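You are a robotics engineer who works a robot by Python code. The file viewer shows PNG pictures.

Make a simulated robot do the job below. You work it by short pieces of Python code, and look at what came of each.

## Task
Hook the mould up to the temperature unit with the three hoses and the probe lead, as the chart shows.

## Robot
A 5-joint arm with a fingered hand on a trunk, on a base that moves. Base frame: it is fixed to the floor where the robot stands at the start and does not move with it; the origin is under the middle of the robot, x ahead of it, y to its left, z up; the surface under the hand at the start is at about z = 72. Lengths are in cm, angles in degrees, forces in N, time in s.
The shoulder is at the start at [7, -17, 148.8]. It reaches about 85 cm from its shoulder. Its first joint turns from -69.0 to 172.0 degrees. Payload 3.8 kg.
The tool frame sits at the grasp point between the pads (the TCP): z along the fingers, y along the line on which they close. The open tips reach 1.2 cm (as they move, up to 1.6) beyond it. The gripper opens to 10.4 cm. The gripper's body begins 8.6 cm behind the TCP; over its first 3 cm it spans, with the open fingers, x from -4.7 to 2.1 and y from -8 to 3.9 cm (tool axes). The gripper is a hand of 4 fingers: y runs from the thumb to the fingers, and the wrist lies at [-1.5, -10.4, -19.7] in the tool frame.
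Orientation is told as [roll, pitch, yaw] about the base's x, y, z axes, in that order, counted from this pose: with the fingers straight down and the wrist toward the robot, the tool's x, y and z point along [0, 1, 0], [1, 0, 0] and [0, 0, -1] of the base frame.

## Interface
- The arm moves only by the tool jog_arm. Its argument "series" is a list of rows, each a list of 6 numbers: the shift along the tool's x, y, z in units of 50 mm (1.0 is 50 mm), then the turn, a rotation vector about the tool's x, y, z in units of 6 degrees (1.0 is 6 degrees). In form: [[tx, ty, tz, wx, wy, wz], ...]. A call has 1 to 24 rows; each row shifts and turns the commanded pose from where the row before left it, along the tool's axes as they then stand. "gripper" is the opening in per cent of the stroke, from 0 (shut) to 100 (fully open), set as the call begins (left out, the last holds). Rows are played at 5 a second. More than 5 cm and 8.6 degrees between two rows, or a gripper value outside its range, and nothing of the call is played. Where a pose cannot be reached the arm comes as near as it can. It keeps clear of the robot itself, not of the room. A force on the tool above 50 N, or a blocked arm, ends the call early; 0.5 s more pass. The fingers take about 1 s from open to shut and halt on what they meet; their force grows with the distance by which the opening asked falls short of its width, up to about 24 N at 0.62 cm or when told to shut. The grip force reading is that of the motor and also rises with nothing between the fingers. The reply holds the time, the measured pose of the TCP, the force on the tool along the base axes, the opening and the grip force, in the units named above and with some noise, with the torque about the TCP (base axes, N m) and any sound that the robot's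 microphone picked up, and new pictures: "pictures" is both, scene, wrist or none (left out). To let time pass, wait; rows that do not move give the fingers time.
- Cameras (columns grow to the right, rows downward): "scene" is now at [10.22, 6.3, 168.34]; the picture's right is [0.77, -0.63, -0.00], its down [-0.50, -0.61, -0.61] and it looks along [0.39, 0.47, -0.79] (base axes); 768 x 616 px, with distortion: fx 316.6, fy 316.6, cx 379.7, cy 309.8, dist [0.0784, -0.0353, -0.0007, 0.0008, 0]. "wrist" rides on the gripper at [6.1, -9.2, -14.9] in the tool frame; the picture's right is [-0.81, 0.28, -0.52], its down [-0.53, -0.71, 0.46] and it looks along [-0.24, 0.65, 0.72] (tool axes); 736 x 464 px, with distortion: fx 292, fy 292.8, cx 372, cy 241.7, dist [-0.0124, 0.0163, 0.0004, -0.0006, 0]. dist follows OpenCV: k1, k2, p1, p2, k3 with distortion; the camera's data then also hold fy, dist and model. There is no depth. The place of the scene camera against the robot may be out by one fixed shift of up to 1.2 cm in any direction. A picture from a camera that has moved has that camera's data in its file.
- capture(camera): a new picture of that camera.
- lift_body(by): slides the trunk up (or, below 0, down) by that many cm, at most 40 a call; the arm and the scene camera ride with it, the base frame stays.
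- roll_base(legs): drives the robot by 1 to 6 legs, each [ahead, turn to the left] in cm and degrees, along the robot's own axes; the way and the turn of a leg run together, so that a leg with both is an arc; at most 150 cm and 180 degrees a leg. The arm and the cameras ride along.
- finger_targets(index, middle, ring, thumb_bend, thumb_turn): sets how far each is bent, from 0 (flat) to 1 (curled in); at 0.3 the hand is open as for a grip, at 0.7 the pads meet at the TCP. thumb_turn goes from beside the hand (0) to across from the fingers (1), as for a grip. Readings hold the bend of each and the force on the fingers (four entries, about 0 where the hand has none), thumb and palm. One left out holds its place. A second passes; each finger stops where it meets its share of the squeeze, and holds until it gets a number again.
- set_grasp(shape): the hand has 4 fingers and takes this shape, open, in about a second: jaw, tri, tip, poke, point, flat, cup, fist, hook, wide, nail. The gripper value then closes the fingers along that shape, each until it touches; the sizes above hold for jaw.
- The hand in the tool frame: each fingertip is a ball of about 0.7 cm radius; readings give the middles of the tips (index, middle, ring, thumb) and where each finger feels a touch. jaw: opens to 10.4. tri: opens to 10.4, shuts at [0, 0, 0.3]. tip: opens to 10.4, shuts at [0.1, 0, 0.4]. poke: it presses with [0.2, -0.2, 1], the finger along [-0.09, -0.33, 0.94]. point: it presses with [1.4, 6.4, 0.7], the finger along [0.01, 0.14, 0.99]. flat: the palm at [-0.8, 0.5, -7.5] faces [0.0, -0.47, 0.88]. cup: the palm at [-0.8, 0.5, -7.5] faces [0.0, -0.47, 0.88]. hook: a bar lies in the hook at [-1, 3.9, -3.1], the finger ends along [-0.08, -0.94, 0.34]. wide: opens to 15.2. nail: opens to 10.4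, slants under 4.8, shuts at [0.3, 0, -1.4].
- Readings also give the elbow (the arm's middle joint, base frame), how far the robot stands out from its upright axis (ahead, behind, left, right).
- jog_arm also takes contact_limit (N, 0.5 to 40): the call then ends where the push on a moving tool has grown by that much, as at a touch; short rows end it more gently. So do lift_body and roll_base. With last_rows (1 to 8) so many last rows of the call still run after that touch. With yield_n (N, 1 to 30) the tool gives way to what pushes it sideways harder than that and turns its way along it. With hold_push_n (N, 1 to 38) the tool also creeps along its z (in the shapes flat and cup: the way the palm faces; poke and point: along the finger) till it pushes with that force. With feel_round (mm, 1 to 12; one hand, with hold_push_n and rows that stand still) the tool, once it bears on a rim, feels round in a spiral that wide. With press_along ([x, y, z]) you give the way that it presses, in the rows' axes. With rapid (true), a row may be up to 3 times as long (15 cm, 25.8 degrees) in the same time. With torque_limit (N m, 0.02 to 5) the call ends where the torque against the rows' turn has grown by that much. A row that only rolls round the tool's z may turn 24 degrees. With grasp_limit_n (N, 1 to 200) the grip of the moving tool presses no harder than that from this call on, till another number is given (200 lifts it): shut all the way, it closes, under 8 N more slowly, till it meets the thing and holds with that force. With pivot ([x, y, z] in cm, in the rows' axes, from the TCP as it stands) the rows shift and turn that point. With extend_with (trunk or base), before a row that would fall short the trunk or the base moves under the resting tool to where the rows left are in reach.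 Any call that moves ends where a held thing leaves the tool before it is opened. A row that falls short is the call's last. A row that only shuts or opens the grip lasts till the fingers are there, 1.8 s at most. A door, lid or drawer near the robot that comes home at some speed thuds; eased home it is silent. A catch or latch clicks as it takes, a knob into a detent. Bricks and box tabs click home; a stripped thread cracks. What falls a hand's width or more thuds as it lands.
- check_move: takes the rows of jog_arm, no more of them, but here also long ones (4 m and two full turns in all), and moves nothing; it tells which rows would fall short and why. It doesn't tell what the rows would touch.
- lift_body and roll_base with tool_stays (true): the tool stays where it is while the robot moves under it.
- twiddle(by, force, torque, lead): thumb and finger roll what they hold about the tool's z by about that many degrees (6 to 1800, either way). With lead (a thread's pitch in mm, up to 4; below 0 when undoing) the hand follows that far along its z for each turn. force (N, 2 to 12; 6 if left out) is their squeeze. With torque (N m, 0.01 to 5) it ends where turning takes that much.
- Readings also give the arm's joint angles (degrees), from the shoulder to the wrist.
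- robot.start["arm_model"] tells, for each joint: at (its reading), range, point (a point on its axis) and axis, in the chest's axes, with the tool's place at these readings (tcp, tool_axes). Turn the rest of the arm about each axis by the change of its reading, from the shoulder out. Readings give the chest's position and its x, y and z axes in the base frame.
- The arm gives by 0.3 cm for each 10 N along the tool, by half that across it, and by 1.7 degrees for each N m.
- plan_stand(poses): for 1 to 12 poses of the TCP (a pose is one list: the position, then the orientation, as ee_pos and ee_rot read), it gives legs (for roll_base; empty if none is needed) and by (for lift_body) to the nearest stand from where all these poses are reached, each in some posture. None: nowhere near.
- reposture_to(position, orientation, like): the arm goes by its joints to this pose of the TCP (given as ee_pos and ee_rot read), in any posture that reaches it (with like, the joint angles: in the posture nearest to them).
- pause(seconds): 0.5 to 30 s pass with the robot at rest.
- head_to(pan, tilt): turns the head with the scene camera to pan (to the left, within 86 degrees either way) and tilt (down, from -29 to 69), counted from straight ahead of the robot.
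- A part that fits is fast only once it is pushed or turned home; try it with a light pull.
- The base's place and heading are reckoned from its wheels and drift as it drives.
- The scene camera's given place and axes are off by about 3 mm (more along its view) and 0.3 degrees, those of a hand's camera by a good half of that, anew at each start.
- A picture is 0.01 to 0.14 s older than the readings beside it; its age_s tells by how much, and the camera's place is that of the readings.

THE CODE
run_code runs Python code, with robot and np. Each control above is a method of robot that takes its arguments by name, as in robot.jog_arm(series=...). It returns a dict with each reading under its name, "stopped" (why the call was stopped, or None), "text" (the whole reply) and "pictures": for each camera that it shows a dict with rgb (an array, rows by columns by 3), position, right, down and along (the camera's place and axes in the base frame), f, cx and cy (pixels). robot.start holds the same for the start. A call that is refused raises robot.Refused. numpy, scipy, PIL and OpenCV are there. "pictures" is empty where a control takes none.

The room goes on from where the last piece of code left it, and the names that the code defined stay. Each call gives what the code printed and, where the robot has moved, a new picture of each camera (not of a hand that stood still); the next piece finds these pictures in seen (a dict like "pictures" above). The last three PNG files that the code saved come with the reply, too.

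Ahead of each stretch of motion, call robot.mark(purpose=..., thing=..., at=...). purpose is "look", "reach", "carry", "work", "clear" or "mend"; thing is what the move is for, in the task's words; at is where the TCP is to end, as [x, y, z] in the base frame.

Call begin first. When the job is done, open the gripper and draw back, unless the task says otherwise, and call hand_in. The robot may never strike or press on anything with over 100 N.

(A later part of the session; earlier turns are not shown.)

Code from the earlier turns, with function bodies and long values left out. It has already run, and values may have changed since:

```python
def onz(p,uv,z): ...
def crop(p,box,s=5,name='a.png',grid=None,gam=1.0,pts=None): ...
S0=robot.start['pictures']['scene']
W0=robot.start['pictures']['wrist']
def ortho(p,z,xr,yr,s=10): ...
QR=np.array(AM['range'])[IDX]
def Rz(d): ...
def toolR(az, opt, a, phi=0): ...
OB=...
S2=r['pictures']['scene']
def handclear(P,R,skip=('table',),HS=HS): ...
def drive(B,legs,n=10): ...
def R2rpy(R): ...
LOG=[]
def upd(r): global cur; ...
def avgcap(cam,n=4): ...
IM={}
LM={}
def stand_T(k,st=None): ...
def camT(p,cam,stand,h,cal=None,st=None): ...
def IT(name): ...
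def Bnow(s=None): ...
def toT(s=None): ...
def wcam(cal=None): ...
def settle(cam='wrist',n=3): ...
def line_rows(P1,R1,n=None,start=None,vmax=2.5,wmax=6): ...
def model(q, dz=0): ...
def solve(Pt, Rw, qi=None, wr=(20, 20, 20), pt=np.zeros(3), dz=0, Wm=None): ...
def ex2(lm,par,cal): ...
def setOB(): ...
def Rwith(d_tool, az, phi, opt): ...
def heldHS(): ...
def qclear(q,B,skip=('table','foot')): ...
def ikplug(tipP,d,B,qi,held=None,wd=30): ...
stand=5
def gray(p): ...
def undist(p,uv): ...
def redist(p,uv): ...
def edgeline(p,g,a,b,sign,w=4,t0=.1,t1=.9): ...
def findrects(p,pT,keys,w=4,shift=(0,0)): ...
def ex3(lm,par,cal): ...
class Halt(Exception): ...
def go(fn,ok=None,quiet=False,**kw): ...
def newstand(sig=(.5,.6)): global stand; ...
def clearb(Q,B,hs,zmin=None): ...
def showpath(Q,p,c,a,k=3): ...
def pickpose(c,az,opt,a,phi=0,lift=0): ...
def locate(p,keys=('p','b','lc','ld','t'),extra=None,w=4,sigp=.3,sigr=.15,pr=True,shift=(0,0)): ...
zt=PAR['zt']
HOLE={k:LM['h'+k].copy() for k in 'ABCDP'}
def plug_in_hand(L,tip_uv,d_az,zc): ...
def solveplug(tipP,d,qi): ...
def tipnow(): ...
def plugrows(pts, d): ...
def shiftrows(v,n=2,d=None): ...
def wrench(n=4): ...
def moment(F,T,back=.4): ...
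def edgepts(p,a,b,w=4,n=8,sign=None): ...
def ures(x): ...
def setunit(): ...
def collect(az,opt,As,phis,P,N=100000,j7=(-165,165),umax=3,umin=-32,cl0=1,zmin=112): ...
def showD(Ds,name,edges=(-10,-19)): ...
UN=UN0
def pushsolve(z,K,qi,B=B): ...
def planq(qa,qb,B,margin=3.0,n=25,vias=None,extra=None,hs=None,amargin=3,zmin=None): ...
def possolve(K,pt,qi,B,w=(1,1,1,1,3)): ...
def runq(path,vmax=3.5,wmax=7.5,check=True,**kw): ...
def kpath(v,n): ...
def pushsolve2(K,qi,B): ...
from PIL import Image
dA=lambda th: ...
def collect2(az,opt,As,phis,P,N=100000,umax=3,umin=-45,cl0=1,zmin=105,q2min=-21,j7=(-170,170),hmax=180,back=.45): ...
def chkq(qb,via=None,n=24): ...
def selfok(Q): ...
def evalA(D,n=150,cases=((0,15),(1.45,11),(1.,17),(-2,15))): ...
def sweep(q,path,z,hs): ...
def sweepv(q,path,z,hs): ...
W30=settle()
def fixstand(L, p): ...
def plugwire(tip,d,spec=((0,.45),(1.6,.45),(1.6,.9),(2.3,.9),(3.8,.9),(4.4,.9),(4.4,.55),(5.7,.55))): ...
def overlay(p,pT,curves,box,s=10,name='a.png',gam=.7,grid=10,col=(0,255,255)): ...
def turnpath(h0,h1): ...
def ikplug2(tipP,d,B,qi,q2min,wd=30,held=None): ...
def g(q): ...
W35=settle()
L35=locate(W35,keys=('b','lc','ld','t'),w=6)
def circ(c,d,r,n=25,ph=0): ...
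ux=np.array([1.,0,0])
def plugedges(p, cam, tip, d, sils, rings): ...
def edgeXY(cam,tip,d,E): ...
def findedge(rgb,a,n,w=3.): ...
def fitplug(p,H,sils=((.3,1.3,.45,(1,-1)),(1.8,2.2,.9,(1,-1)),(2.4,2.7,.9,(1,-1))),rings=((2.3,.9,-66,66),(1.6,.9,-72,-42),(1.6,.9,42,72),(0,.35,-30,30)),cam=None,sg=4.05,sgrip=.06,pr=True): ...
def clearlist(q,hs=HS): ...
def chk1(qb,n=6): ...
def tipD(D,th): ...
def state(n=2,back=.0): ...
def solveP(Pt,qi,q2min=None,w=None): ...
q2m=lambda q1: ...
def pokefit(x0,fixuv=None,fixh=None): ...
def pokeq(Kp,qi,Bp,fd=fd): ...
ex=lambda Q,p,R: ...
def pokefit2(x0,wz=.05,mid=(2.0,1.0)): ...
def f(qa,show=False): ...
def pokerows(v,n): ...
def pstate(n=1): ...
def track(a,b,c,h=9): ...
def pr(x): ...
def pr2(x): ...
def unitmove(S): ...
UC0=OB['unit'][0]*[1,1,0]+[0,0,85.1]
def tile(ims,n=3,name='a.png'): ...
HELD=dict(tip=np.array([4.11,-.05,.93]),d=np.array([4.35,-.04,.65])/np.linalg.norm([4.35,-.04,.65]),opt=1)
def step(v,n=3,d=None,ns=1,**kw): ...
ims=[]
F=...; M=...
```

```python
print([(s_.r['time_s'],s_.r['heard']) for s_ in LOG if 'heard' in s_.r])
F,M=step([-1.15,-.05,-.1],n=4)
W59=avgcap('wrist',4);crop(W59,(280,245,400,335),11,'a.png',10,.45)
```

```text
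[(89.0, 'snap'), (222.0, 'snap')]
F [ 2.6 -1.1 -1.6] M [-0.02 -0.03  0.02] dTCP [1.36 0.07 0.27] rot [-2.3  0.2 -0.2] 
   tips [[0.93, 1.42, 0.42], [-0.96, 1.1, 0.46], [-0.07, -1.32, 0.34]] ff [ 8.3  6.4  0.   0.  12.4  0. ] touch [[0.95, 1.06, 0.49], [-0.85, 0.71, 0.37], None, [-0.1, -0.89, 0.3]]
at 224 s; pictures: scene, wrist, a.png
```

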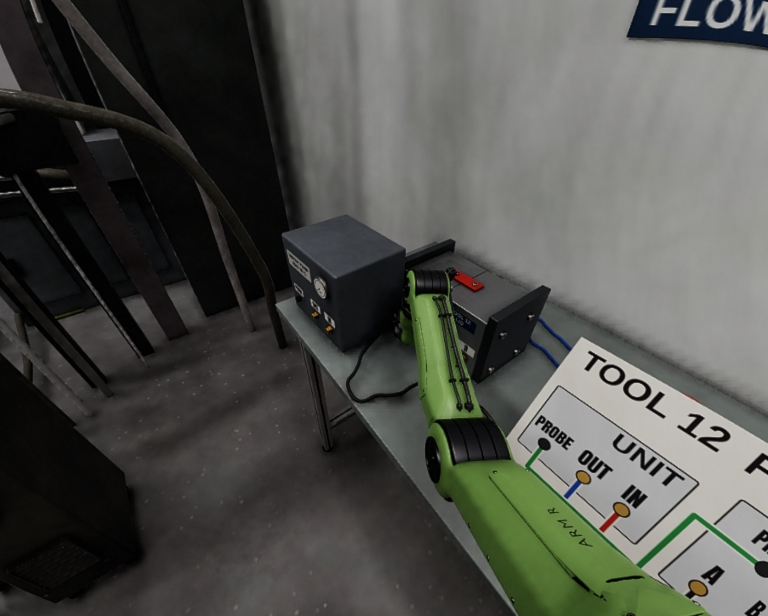

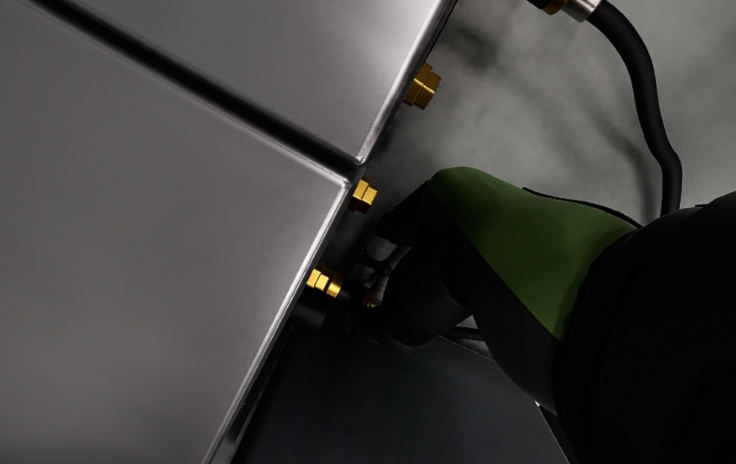

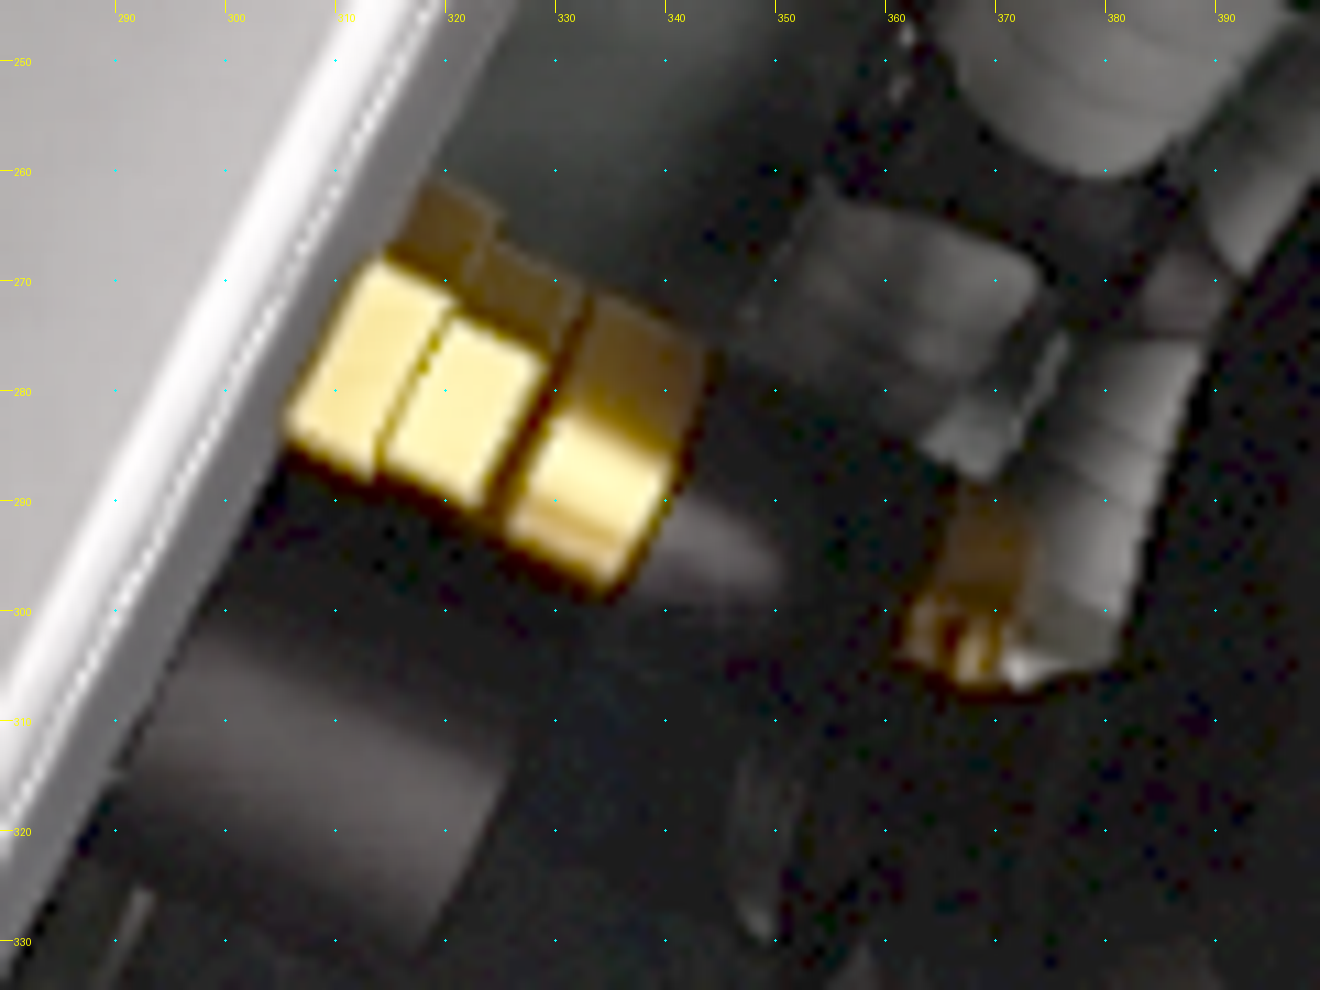

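```python
xU0=np.array([.65,.58,0,0,0,4.15]);UN.update(c=np.array([40.26,59.5]),yaw=-3.38+4.15);setunit()
OB['plugA']=(np.array([35,57.7,89.]),np.array([5,1.,1.4]),np.eye(3))
crop(W35,(365,0,625,130),6,'a.png',10,.8)
print([k for k in IM],{k:(m['cam'],m['stand']) for k,m in IM.items()})
```

```text
['S0', 'S1', 'S2', 'W0', 'S3', 'W3', 'W4', 'W5', 'W6', 'W9', 'W10', 'W11', 'W13'] {'S0': ('scene', 0), 'S1': ('scene', 0), 'S2': ('scene', 0), 'W0': ('wrist', 0), 'S3': ('scene', 1), 'W3': ('wrist', 1), 'W4': ('wrist', 2), 'W5': ('wrist', 3), 'W6': ('wrist', 4), 'W9': ('wrist', 5), 'W10': ('wrist', 6), 'W11': ('wrist', 7), 'W13': ('wrist', 8)}
at 224 s; pictures: a.png
```

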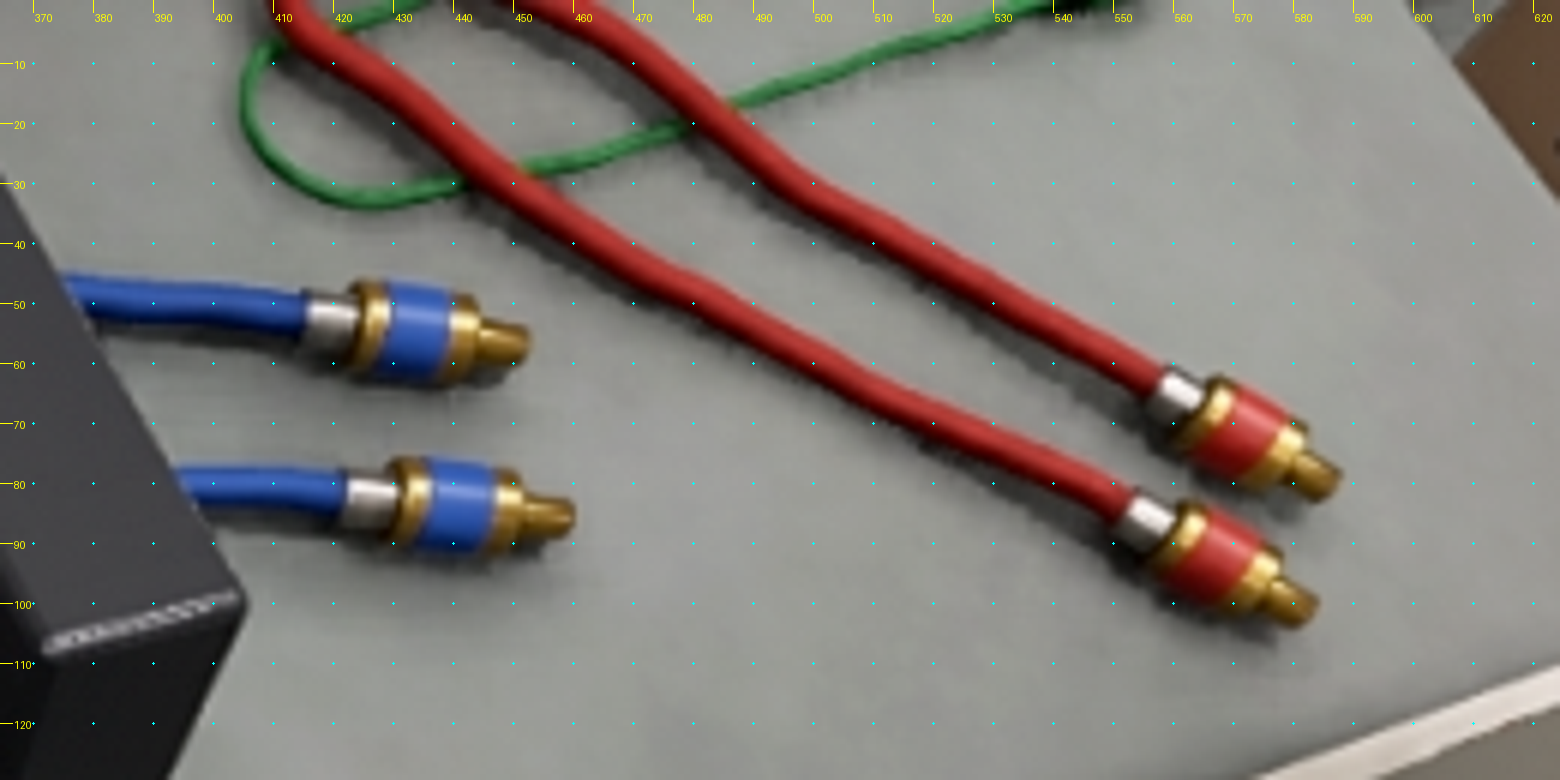

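```python
zc=zt+.87
PL={}
for k,(a_,b_) in {'b1':((459,85.7),(422,82.2)),'b2':((451.5,57),(415.3,52.3)),'r1':((582,101.3),(552.8,84.8)),'r2':((585.5,80),(558,63.7))}.items():
    t=onz(L35,a_,zc);e=onz(L35,b_,zc);PL[k]=(t,(t-e)/np.linalg.norm(t-e));print(k,t.round(1),e.round(1),'len %.1f az %.0f'%(np.linalg.norm(t-e),np.degrees(np.arctan2(*(t-e)[1::-1]))))
def orthoT(p,z=85.6,ur=(10,85),vr=(-38,92),s=11):
    return Image.fromarray(ortho(p,z,ur,vr,s))
for nm in ('S1','S2','S3'):
    p_=IT(nm);print(nm,p_['position'].round(0))
a_=orthoT(IT('S1'));b_=orthoT(IT('S2'));a_.save('a.png');b_.save('b.png')
```

```text
b1 [54.1 11.1 86. ] [55.9 16.4 86. ] len 5.6 az -109
b2 [58.9  9.4 86. ] [60.7 14.7 86. ] len 5.6 az -109
r1 [46.1 -9.2 86. ] [50.3 -5.7 86. ] len 5.5 az -139
r2 [ 49.5 -13.2  86. ] [53.6 -9.8 86. ] len 5.4 az -141
S1 [  8.   7. 168.]
S2 [ 10.  -9. 168.]
S3 [-13.  37. 168.]
at 224 s; pictures: a.png, b.png
```

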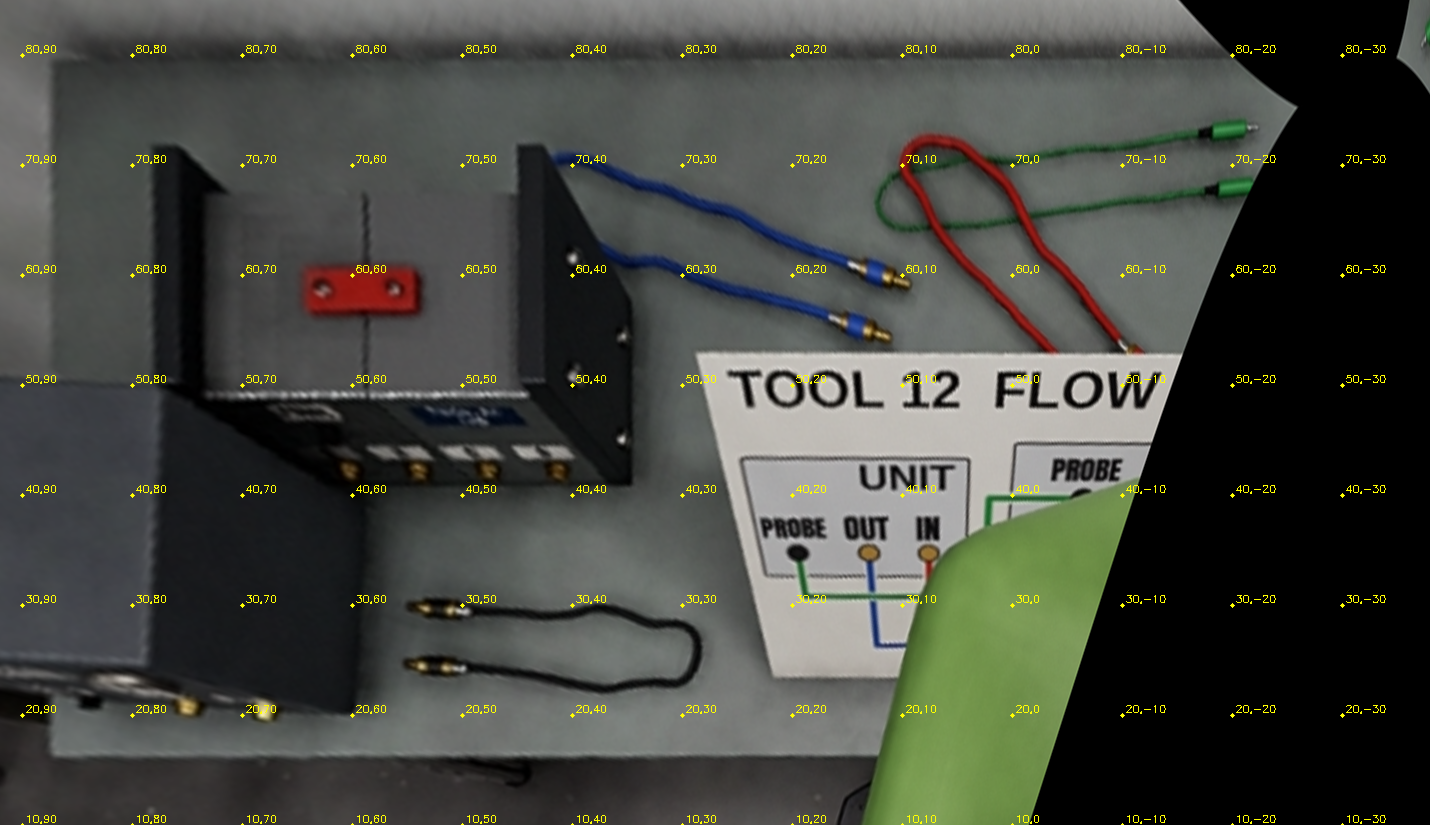

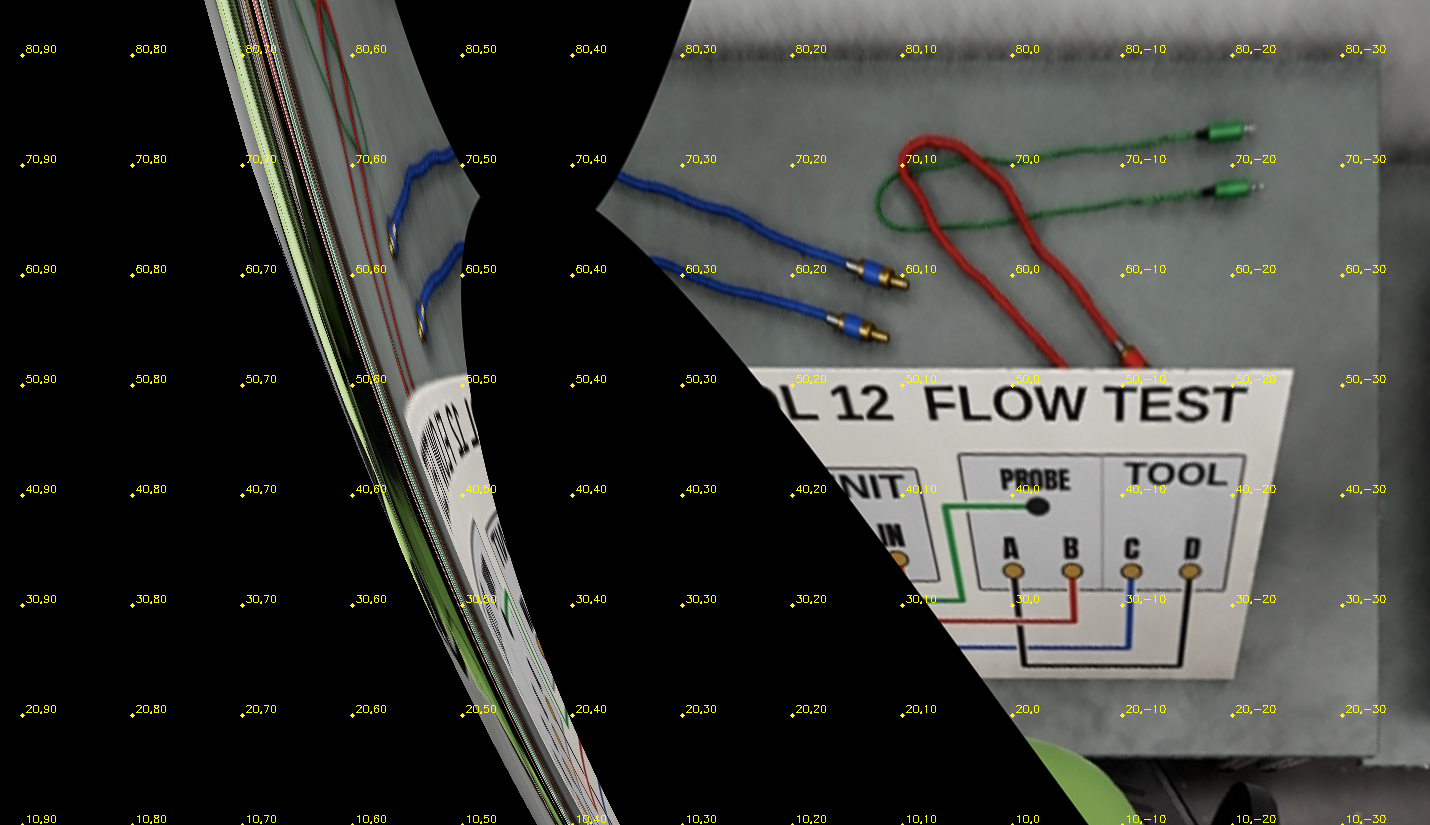

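```python
def ushift(X): return Rz(4.15)@(np.array(X,float)-UC0*[1,1,0])+UC0*[1,1,0]+[.65,.58,0]
UP={'IN':ushift([19.0,63.6,91.1]),'OUT':ushift([19.4,70.1,91.1]),'UP':ushift([19.8,78.6,91.0])};print(UP)
DB={}
kw=dict(N=120000,umin=-30,umax=3.5,q2min=-8,cl0=2,hmax=135,j7=(-165,165),zmin=110)
for k in ('b1','b2'):
    t,d=PL[k];DB[k]=collect2(np.degrees(np.arctan2(d[1],d[0])),-1,[12,15],[-3,0,3],t-d*4.1,**kw)
kw['N']=30000
DB['C']=collect2(0,-1,[15],[-20,-10,0,10,20],HOLE['C']-ux*3.3,**kw)
DB['OUT']=collect2(.8,-1,[15],[-20,-10,0,10,20],UP['OUT']-ux*3.3,**kw)
for k,D in DB.items(): print(k,len(D));print(np.percentile(D,[0,10,50,90,100],axis=0).round(0))
showD(list(DB.items()),'a.png',edges=(-4,-14))
```

```text
{'IN': array([20.2 , 63.41, 91.1 ]), 'OUT': array([20.13, 69.92, 91.1 ]), 'UP': array([19.91, 78.43, 91.  ])}
b1 0
Traceback (most recent call last):
  File "code169", line 11, in <module>
    for k,D in DB.items(): print(k,len(D));print(np.percentile(D,[0,10,50,90,100],axis=0).round(0))
                                                 ~~~~~~~~~~~~~^^^^^^^^^^^^^^^^^^^^^^^^^^^
IndexError: index -1 is out of bounds for axis 0 with size 0
at 224 s; pictures: none, as the robot has not moved
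```

```python
print({k:len(D) for k,D in DB.items()})
for k in ('b1','b2'):
    t,d=PL[k];az=np.degrees(np.arctan2(d[1],d[0]))
    for dz_,ph in ((0,0),(0,-8),(-10,0),(10,0)):
        D=collect2(az+dz_,-1,[13],[ph],t-d*4.1,N=200000,umin=-30,umax=9,q2min=-12,cl0=-3,hmax=170,j7=(-168,168),zmin=110)
        Rw=toolR(az+dz_,-1,13,ph);print(k,dz_,ph,len(D),'hand',round(handclear(t-d*4.1-.45*Rw[:,2],Rw,('table','foot')),1))
        if len(D):
            for m in (D[:,9]>1,D[:,9]>-1):
                if m.any(): print('    ',D[m][np.argsort(D[m,0])[:2]].round(1).tolist())
```

```text
{'b1': 0, 'b2': 366, 'C': 1915, 'OUT': 6379}
b1 0 0 1500 hand 5.4
     [[4.2, 34.3, 145.6, 71.8, -59.9, 47.3, 89.6, -54.2, 123.1, 1.1, 13.0, 0.0], [4.3, 32.8, 146.4, 74.6, -59.2, 45.2, 88.2, -54.3, 123.6, 1.1, 13.0, 0.0]]
     [[-21.4, 61.2, 110.5, 14.3, 74.0, 38.5, 18.6, -58.1, -5.1, -0.8, 13.0, 0.0], [-19.0, 62.4, 113.5, 7.2, 70.3, 31.5, 21.7, -57.0, -4.7, -0.9, 13.0, 0.0]]
b1 0 -8 347 hand 6.9
     [[1.4, 46.2, 143.6, 108.3, -60.7, 19.2, 18.1, 14.0, 136.5, 1.9, 13.0, -8.0], [1.7, 48.6, 144.4, 99.8, -61.6, 24.4, 25.3, 9.2, 132.4, 2.1, 13.0, -8.0]]
     [[-14.0, 64.4, 115.2, 2.3, 72.2, 28.6, 18.3, -62.3, -9.0, -0.9, 13.0, -8.0], [-14.0, 64.9, 113.6, 2.4, 73.5, 29.3, 18.7, -63.8, -9.9, -0.7, 13.0, -8.0]]
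b1 -10 0 974 hand 5.5
     [[-21.1, 63.0, 110.5, 23.1, 69.1, 50.0, 20.7, -60.9, 4.8, 1.1, 13.0, 0.0], [-20.5, 63.6, 110.3, 20.9, 68.6, 48.1, 23.0, -62.3, 4.6, 1.1, 13.0, 0.0]]
     [[-27.9, 49.4, 112.4, 40.2, 63.0, 57.8, 19.2, -61.5, 16.7, -0.9, 13.0, 0.0], [-27.6, 50.2, 110.4, 39.4, 64.2, 58.2, 21.6, -64.2, 15.1, -0.8, 13.0, 0.0]]
b1 10 0 1586 hand 4.5
     [[-14.0, 56.0, 111.2, 92.6, 114.7, 137.0, 29.7, -65.4, -48.0, 1.1, 13.0, 0.0], [-13.7, 53.8, 110.2, 97.0, 115.2, 140.3, 34.6, -68.6, -46.6, 1.2, 13.0, 0.0]]
     [[-18.5, 46.5, 110.9, 104.5, 106.2, 141.6, 18.1, -57.5, -37.0, -0.6, 13.0, 0.0], [-17.3, 53.4, 110.6, 92.8, 109.1, 134.2, 20.1, -59.7, -42.9, 0.1, 13.0, 0.0]]
b2 0 0 918 hand 8.0
     [[-1.8, 53.9, 137.7, 85.4, -62.0, 39.3, 21.6, 10.5, 130.7, 2.5, 13.0, 0.0], [-1.4, 47.4, 140.2, 97.1, -61.3, 31.4, 20.8, 7.6, 135.5, 2.2, 13.0, 0.0]]
     [[-16.2, 60.0, 110.5, 13.8, 74.0, 38.5, 18.6, -58.1, -5.1, -0.6, 13.0, 0.0], [-14.3, 60.5, 110.8, 7.5, 70.5, 32.1, 26.7, -62.3, -4.5, -0.8, 13.0, 0.0]]
b2 0 -8 295 hand 8.6
     [[6.5, 44.9, 143.6, 107.9, -60.7, 19.2, 18.1, 14.0, 136.5, 5.1, 13.0, -8.0], [6.8, 47.2, 144.4, 99.4, -61.6, 24.4, 25.3, 9.2, 132.4, 5.6, 13.0, -8.0]]
     [[-14.3, 57.6, 111.5, 15.3, 73.6, 38.9, 19.5, -66.8, -5.4, -0.9, 13.0, -8.0], [-14.0, 57.8, 111.7, 14.0, 73.1, 37.6, 20.6, -67.3, -5.4, -0.9, 13.0, -8.0]]
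b2 -10 0 592 hand 7.2
     [[-16.3, 61.0, 113.0, 23.4, 67.6, 49.6, 18.0, -57.5, 6.6, 1.3, 13.0, 0.0], [-15.9, 61.9, 110.5, 22.7, 69.1, 50.0, 20.7, -60.9, 4.8, 1.6, 13.0, 0.0]]
     [[-22.5, 49.1, 110.4, 39.0, 64.2, 58.2, 21.6, -64.2, 15.1, -1.0, 13.0, 0.0], [-22.2, 50.2, 111.4, 39.0, 64.8, 58.7, 18.2, -61.2, 14.4, -0.6, 13.0, 0.0]]
b2 10 0 1228 hand 8.8
     [[-13.5, 45.3, 110.9, 104.1, 106.2, 141.6, 18.1, -57.5, -37.0, 1.1, 13.0, 0.0], [-12.2, 52.3, 110.6, 92.4, 109.1, 134.2, 20.1, -59.7, -42.9, 1.4, 13.0, 0.0]]
     [[-13.5, 45.3, 110.9, 104.1, 106.2, 141.6, 18.1, -57.5, -37.0, 1.1, 13.0, 0.0], [-12.2, 52.3, 110.6, 92.4, 109.1, 134.2, 20.1, -59.7, -42.9, 1.4, 13.0, 0.0]]
at 224 s; pictures: none, as the robot has not moved
```

```python
def basepose(P,Rw):
    Rs,t=stand_T(stand);return np.r_[Rs.T@(P-t),R2rpy(Rs.T@Rw)].round(2).tolist()
print(basepose(*toT()),cur.r['ee_pos'],cur.r['ee_rot'])
B=Bnow()
for k in ('b1','b2','r1','r2'):
    t,d=PL[k];az=np.degrees(np.arctan2(d[1],d[0]))
    for opt in (-1,1):
        P,Rw=pickpose(t-d*4.1,az,opt,13,0)
        try:
            r=robot.plan_stand(poses=[basepose(P,Rw)]);print(k,opt,r['text'][:200].replace('\n',' | '))
            if r.get('legs'): print('     ->',drive([B[0],B[1],B[3]],r['legs'])[-1].round(1),B[2]+r['by'])
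        except Exception as e: print(k,opt,e)
tile([crop(W0,(0,0,736,464),1,None),crop(W30,(368,232,736,464),2,None,gam=.5),crop(S0,(0,152,768,616),1,None,gam=.6),crop(S2,(0,152,768,616),1,None,gam=.6)],2)
```

```text
[22.69, 63.98, 89.86, 7.8, 60.8, -76.9] [22.69, 63.98, 89.86] [7.8, 60.8, -76.9]
b1 -1 legs: [[0.0, 45.0], [10.61, 0.0], [0.0, -45.0]] | by: 10.0
     -> [-12.7  12.3  53. ] 131.61
b1 1 legs: None | by: None
b2 -1 legs: [[0.0, 45.0], [21.21, 0.0], [0.0, -60.0]] | by: -10.0
     -> [-14.1  22.8  38. ] 111.61
b2 1 legs: None | by: None
r1 -1 legs: [[0.0, -26.6], [16.77, 0.0], [0.0, 11.6]] | by: 10.0
     -> [ 3.8  9.2 38. ] 131.61
r1 1 legs: [[7.5, 0.0], [0.0, -30.0]] | by: -20.0
     -> [-6.7  7.8 23. ] 101.61
r2 -1 legs: [[0.0, -63.4], [16.77, 0.0], [0.0, 63.4]] | by: 20.0
     -> [ 5.3 -1.2 53. ] 141.61
r2 1 legs: None | by: None
at 224 s; pictures: scene, wrist, a.png
```

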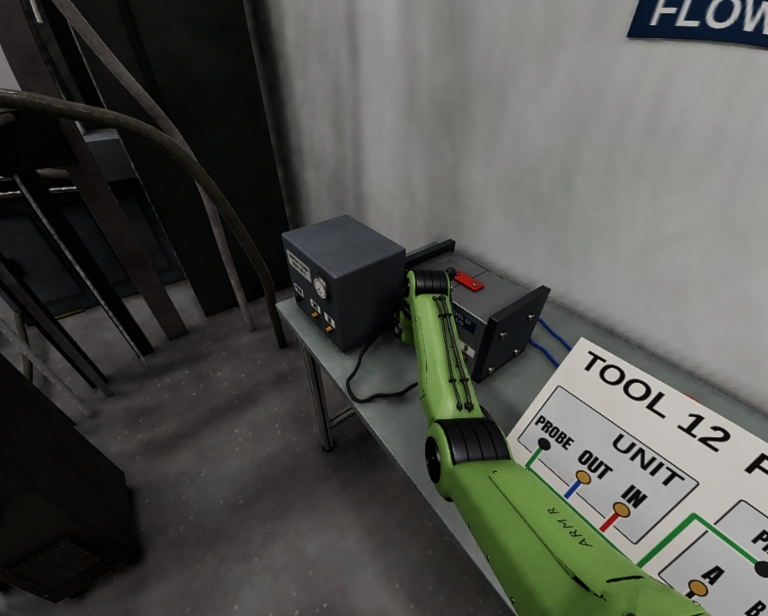

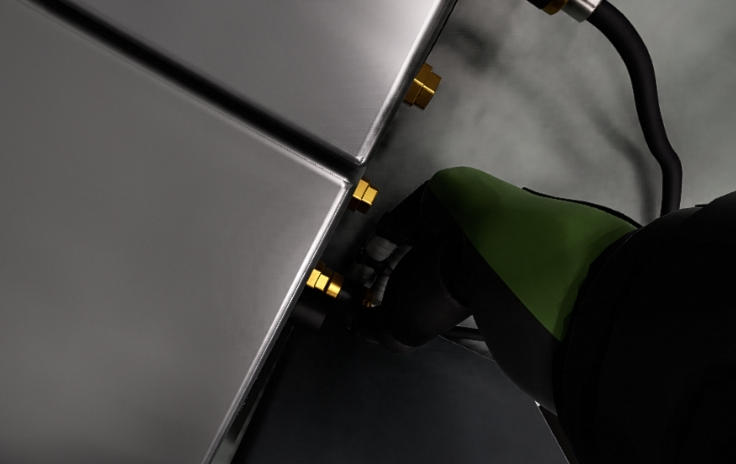

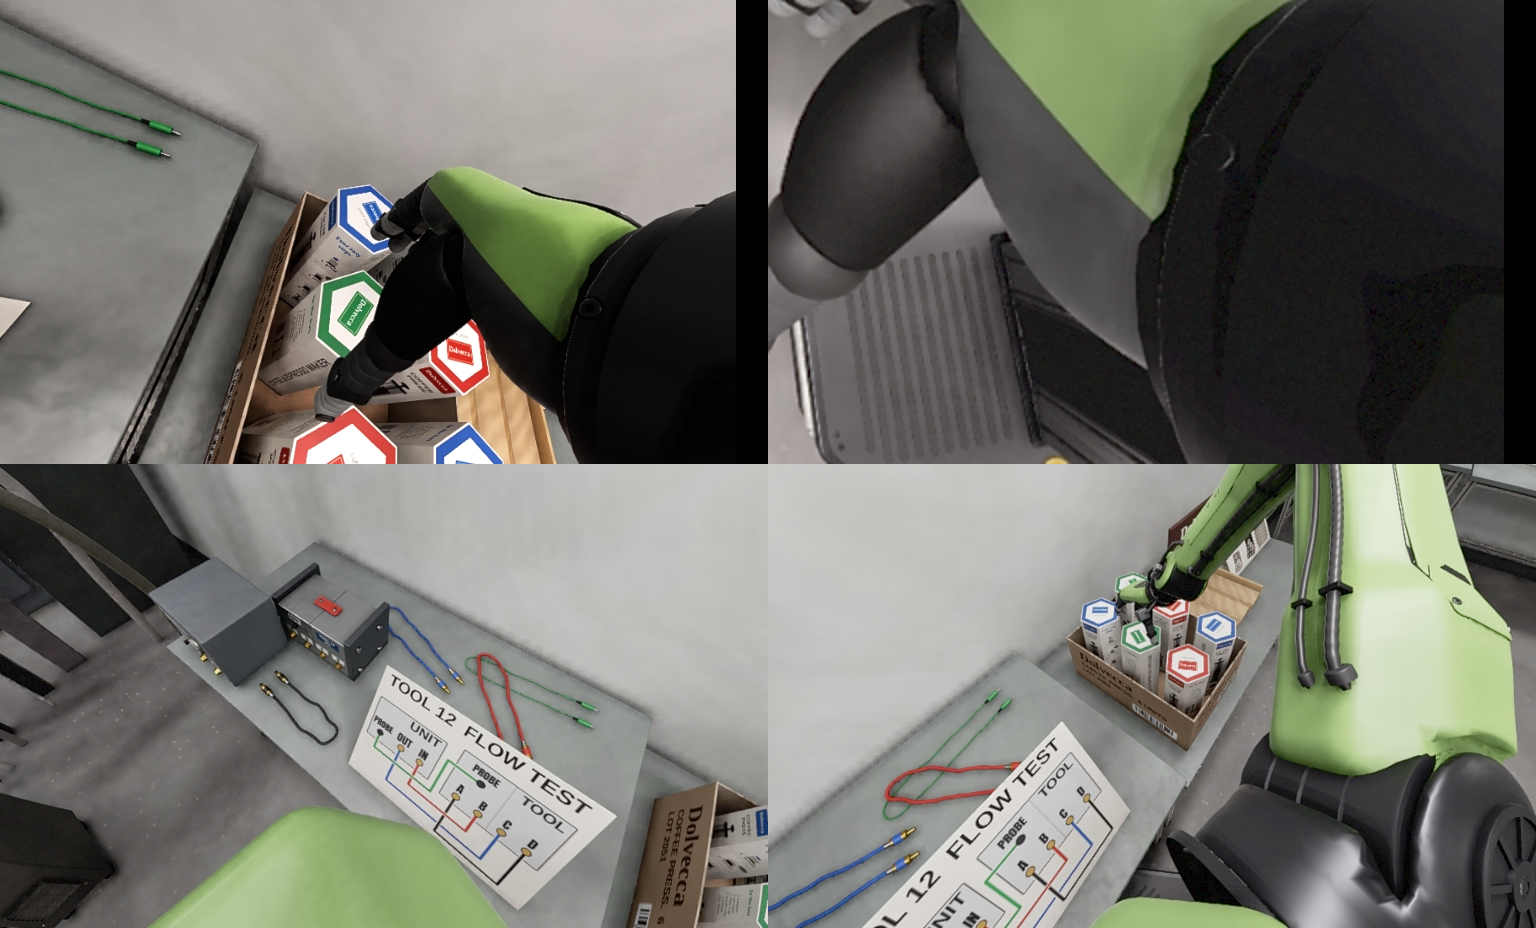

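```python
import types
fs=[(k,v) for k,v in list(globals().items()) if isinstance(v,types.FunctionType)]
print(OB);print(HOLE);print(PL);print(UP);print(HELD);print(stand);print(Bnow());print(QR);print(LM);print(cur.keys() if hasattr(cur,'keys') else cur)
print([k for k,v in fs])
print({k:v for k,v in cur.items() if k not in('pictures','text')} if hasattr(cur,'keys') else '')
```

```text
{'unit': (array([30.6 , 71.37, 96.5 ]), array([ 9.5, 12. , 11.4]), array([[ 1.  , -0.01,  0.  ],
       [ 0.01,  1.  ,  0.  ],
       [ 0.  ,  0.  ,  1.  ]])), 'mould': (array([48.35, 48.75, 93.26]), array([ 7.4 , 12.  ,  8.15]), array([[1., 0., 0.],
       [0., 1., 0.],
       [0., 0., 1.]])), 'plateR': (array([49.3 , 35.85, 94.36]), array([8.4 , 0.9 , 9.25]), array([[1., 0., 0.],
       [0., 1., 0.],
       [0., 0., 1.]])), 'plateL': (array([49.3 , 61.65, 94.36]), array([8.4 , 0.9 , 9.25]), array([[1., 0., 0.],
       [0., 1., 0.],
       [0., 0., 1.]])), 'chart': (array([30.7,  0.9, 99.2]), array([ 0.5, 21. , 15.3]), array([[ 0.87,  0.  ,  0.5 ],
       [ 0.  ,  1.  ,  0.  ],
       [-0.5 ,  0.  ,  0.87]])), 'wall': (array([ 92.,  30., 100.]), array([ 10, 200, 200]), array([[1., 0., 0.],
       [0., 1., 0.],
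       [0., 0., 1.]])), 'table': (array([48.2 , 27.3 , 83.11]), array([31.8, 60.5,  2. ]), array([[1., 0., 0.],
       [0., 1., 0.],
       [0., 0., 1.]])), 'foot': (array([32.8 ,  0.9 , 85.74]), array([10. , 21. ,  0.3]), array([[1., 0., 0.],
       [0., 1., 0.],
       [0., 0., 1.]])), 'plugD': (array([35. , 39.7, 89. ]), array([5. , 1. , 1.4]), array([[1., 0., 0.],
       [0., 1., 0.],
       [0., 0., 1.]])), 'nutB': (array([40.4 , 51.69, 89.5 ]), array([0.6 , 1.05, 1.05]), array([[1., 0., 0.],
       [0., 1., 0.],
       [0., 0., 1.]])), 'probe': (array([40.4 , 54.7 , 96.48]), array([0.6, 0.9, 0.9]), array([[1., 0., 0.],
       [0., 1., 0.],
       [0., 0., 1.]])), 'strap': (array([ 48. ,  48.7, 102. ]), array([1.6, 4.5, 0.8]), array([[1., 0., 0.],
       [0., 1., 0.],
       [0., 0., 1.]])), 'plugA': (array([35. , 57.7, 89. ]), array([5. , 1. , 1.4]), array([[1., 0., 0.],
       [0., 1., 0.],
       [0., 0., 1.]]))}
{'A': array([39.8 , 57.75, 89.51]), 'B': array([39.79, 51.69, 89.5 ]), 'C': array([39.78, 45.7 , 89.5 ]), 'D': array([39.78, 39.69, 89.5 ]), 'P': array([39.86, 54.7 , 96.48])}
{'b1': (array([54.06, 11.1 , 85.98]), array([-0.33, -0.95,  0.  ])), 'b2': (array([58.86,  9.38, 85.98]), array([-0.33, -0.94,  0.  ])), 'r1': (array([46.14, -9.23, 85.98]), array([-0.76, -0.65,  0.  ])), 'r2': (array([ 49.48, -13.19,  85.98]), array([-0.78, -0.63,  0.  ]))}
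{'IN': array([20.2 , 63.41, 91.1 ]), 'OUT': array([20.13, 69.92, 91.1 ]), 'UP': array([19.91, 78.43, 91.  ])}
{'tip': array([ 4.11, -0.05,  0.93]), 'd': array([ 0.99, -0.01,  0.15]), 'opt': 1}
12
[-11.19   1.79 121.61  52.97]
[[ -66.  170.]
 [ -23.  147.]
 [   2.  144.]
 [-115.  115.]
 [-172.  172.]]
{'bA': array([40.46, 57.59, 89.73]), 'bB': array([40.45, 51.63, 89.72]), 'bC': array([40.43, 45.62, 89.72]), 'bD': array([40.45, 39.64, 89.72]), 'bIN': array([19.49, 63.75, 91.32]), 'bOUT': array([19.88, 70.25, 91.32]), 'bmP': array([40.21, 54.72, 96.97]), 'buP': array([20.25, 78.74, 91.18]), 'cBL': array([23.53, 21.59, 85.88]), 'cBR': array([ 23.1 , -19.83,  87.08]), 'cTL': array([ 38.62,  21.72, 111.54]), 'cTR': array([ 38.05, -19.98, 112.33]), 'g1t': array([ 73.41, -22.15,  85.74]), 'g2t': array([ 68.15, -22.66,  85.74]), 'k1e': array([24.2 , 49.27, 86.05]), 'k1t': array([24.61, 55.08, 85.98]), 'k2e': array([29.36, 48.99, 86.03]), 'k2t': array([29.76, 54.75, 86.01]), 'mBFR': array([41.08, 34.82, 85.16]), 'mTBR': array([ 57.75,  34.82, 103.55]), 'mTFR': array([ 41.04,  34.8 , 103.55]), 's1': array([ 48.32,  51.29, 102.43]), 's2': array([ 48.32,  46.12, 102.43]), 'seamB': array([ 55.68,  48.68, 101.53]), 'seamF': array([ 41.08,  48.69, 101.46]), 'tabBL': array([80.13, 87.76, 85.11]), 'tabBR': array([ 80.29, -33.5 ,  85.04]), 'tabFL': array([16.44, 87.93, 85.1 ]), 'u1t': array([54.04, 11.12, 86.01]), 'u2t': array([58.89,  9.33, 86.01]), 'uBFR': array([20.13, 59.78, 85.7 ]), 'uTBL': array([ 39.89,  81.92, 107.48]), 'uTBR': array([ 38.54,  58.62, 107.49]), 'uTFL': array([ 21.42,  83.2 , 107.49]), 'uTFR': array([ 20.1 ,  59.71, 107.47]), 'aBR': array([40.96, 55.49, 91.09]), 'aTR': array([40.97, 55.51, 93.33]), 'bBL': array([40.96, 53.91, 91.1 ]), 'bTL': array([40.96, 53.9 , 93.32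]), 'hA': array([39.8 , 57.75, 89.51]), 'hP': array([39.86, 54.7 , 96.48]), 'k1f': array([24.48, 53.48, 86.03]), 'k1r': array([24.27, 50.56, 86.01]), 'k2f': array([29.61, 53.1 , 85.99]), 'k2r': array([29.46, 50.32, 86.01]), 'pBL': array([40.96, 56.9 , 98.09]), 'pBR': array([40.96, 52.47, 98.1 ]), 'pTL': array([ 40.97,  56.89, 100.29]), 'pTR': array([ 40.97,  52.47, 100.29]), 'tBL': array([40.96, 46.69, 97.02]), 'tBR': array([40.96, 38.69, 97.02]), 'tTL': array([ 40.95,  46.69, 100.02]), 'tTR': array([ 40.95,  38.68, 100.02]), 'hB': array([39.79, 51.69, 89.5 ]), 'bTR': array([40.96, 49.49, 93.32]), 'bBR': array([40.96, 49.5 , 91.1 ]), 'lcTL': array([40.96, 47.9 , 93.32]), 'lcTR': array([40.96, 43.49, 93.33]), 'lcBR': array([40.96, 43.48, 91.1 ]), 'lcBL': array([40.96, 47.91, 91.11]), 'ldTL': array([40.96, 41.9 , 93.33]), 'ldTR': array([40.95, 37.48, 93.32]), 'ldBR': array([40.95, 37.48, 91.09]), 'ldBL': array([40.96, 41.9 , 91.1 ]), 'hC': array([39.78, 45.7 , 89.5 ]), 'hD': array([39.78, 39.69, 89.5 ]), 'seam0': array([41.03, 48.78, 85.15]), 'mouthD': array([39.78, 39.69, 89.5 ]), 'HA': array([39.8 , 57.72, 89.51]), 'HB': array([39.79, 51.69, 89.5 ]), 'HC': array([39.78, 45.7 , 89.5 ]), 'HD': array([39.78, 39.69, 89.5 ]), 'HP': array([39.86, 54.7 , 96.48])}
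<St object at 0x7f50533707d0>
['Kd', 'Rc', 'ray', 'onz', 'onplane', 'proj', 'tri', 'crop', 'ortho', 'orth', 'rod', 'fk', 'Rz', 'tb', 'bt', 'vert', 'rodb', 'fkb', 'toolR', 'family', 'dbox', 'dobs', 'armclear', 'baseok', 'panel', 'show', 'chain', 'handclear', 'collect', 'showTK', 'least_squares', 'brentq', 'rv', 'fkw', 'jac', 'ikz', 'inlim', 'ikall', 'scan', 'showD', 'f', 'drive', 'chkdrive', 'rpy2R', 'R2rpy', 'upd', 'fkbase', 'rows_from', 'resample', 'qpath_rows', 'brief', 'ik5', 'qclear', 'avgcap', 'addim', 'stand_T', 'camT', 'IT', 'bundle', 'ex0', 'Bnow', 'toT', 'toB', 'pickpose', 'spline', 'rows_q', 'ex1', 'camtool', 'wcam', 'settle', 'line_rows', 'model', 'solve', 'ex2', 'setOB', 'Rwith', 'heldHS', 'ikplug', 'gray', 'map_coordinates', 'gaussian_filter', 'undist', 'redist', 'edgeline', 'findrects', 'ex3', 'go', 'newstand', 'clearb', 'planq', 'showpath', 'locate', 'ex', 'plug_in_hand', 'solveplug', 'tipnow', 'plugrows', 'shiftrows', 'tile', 'wrench', 'moment', 'edgepts', 'ures', 'setunit', 'pushsolve', 'possolve', 'runq', 'kpath', 'pushsolve2', 'dA', 'collect2', 'chkq', 'selfok', 'evalA', 'sweep', 'sweepv', 'g', 'fixstand', 'plugwire', 'overlay', 'turnpath', 'ikplug2', 'circ', 'plugedges', 'edgeXY', 'findedge', 'fitplug', 'clearlist', 'chk1', 'tipD', 'state', 'step', 'solveP', 'q2m', 'pokefit', 'pokeq', 'pokefit2', 'pokerows', 'pstate', 'track', 'pr', 'pr2', 'unitmove', 'orthoT', 'ushift', 'basepose']
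at 224 s; pictures: none, as the robot has not moved
```

```python
S60=avgcap('scene',3);W60=avgcap('wrist',3)
crop(S60,(0,0,768,616),2,'a.png');crop(W60,(0,0,736,464),2,'b.png')
orthoT(camT(S60,'scene',stand,Bnow()[3]-0) if False else camT(S60,'scene',stand,np.degrees(np.arctan2(cur.RC[1,0],cur.RC[0,0]))),s=9).save('c.png')
```

```text
at 224 s; pictures: a.png, b.png, c.png
```

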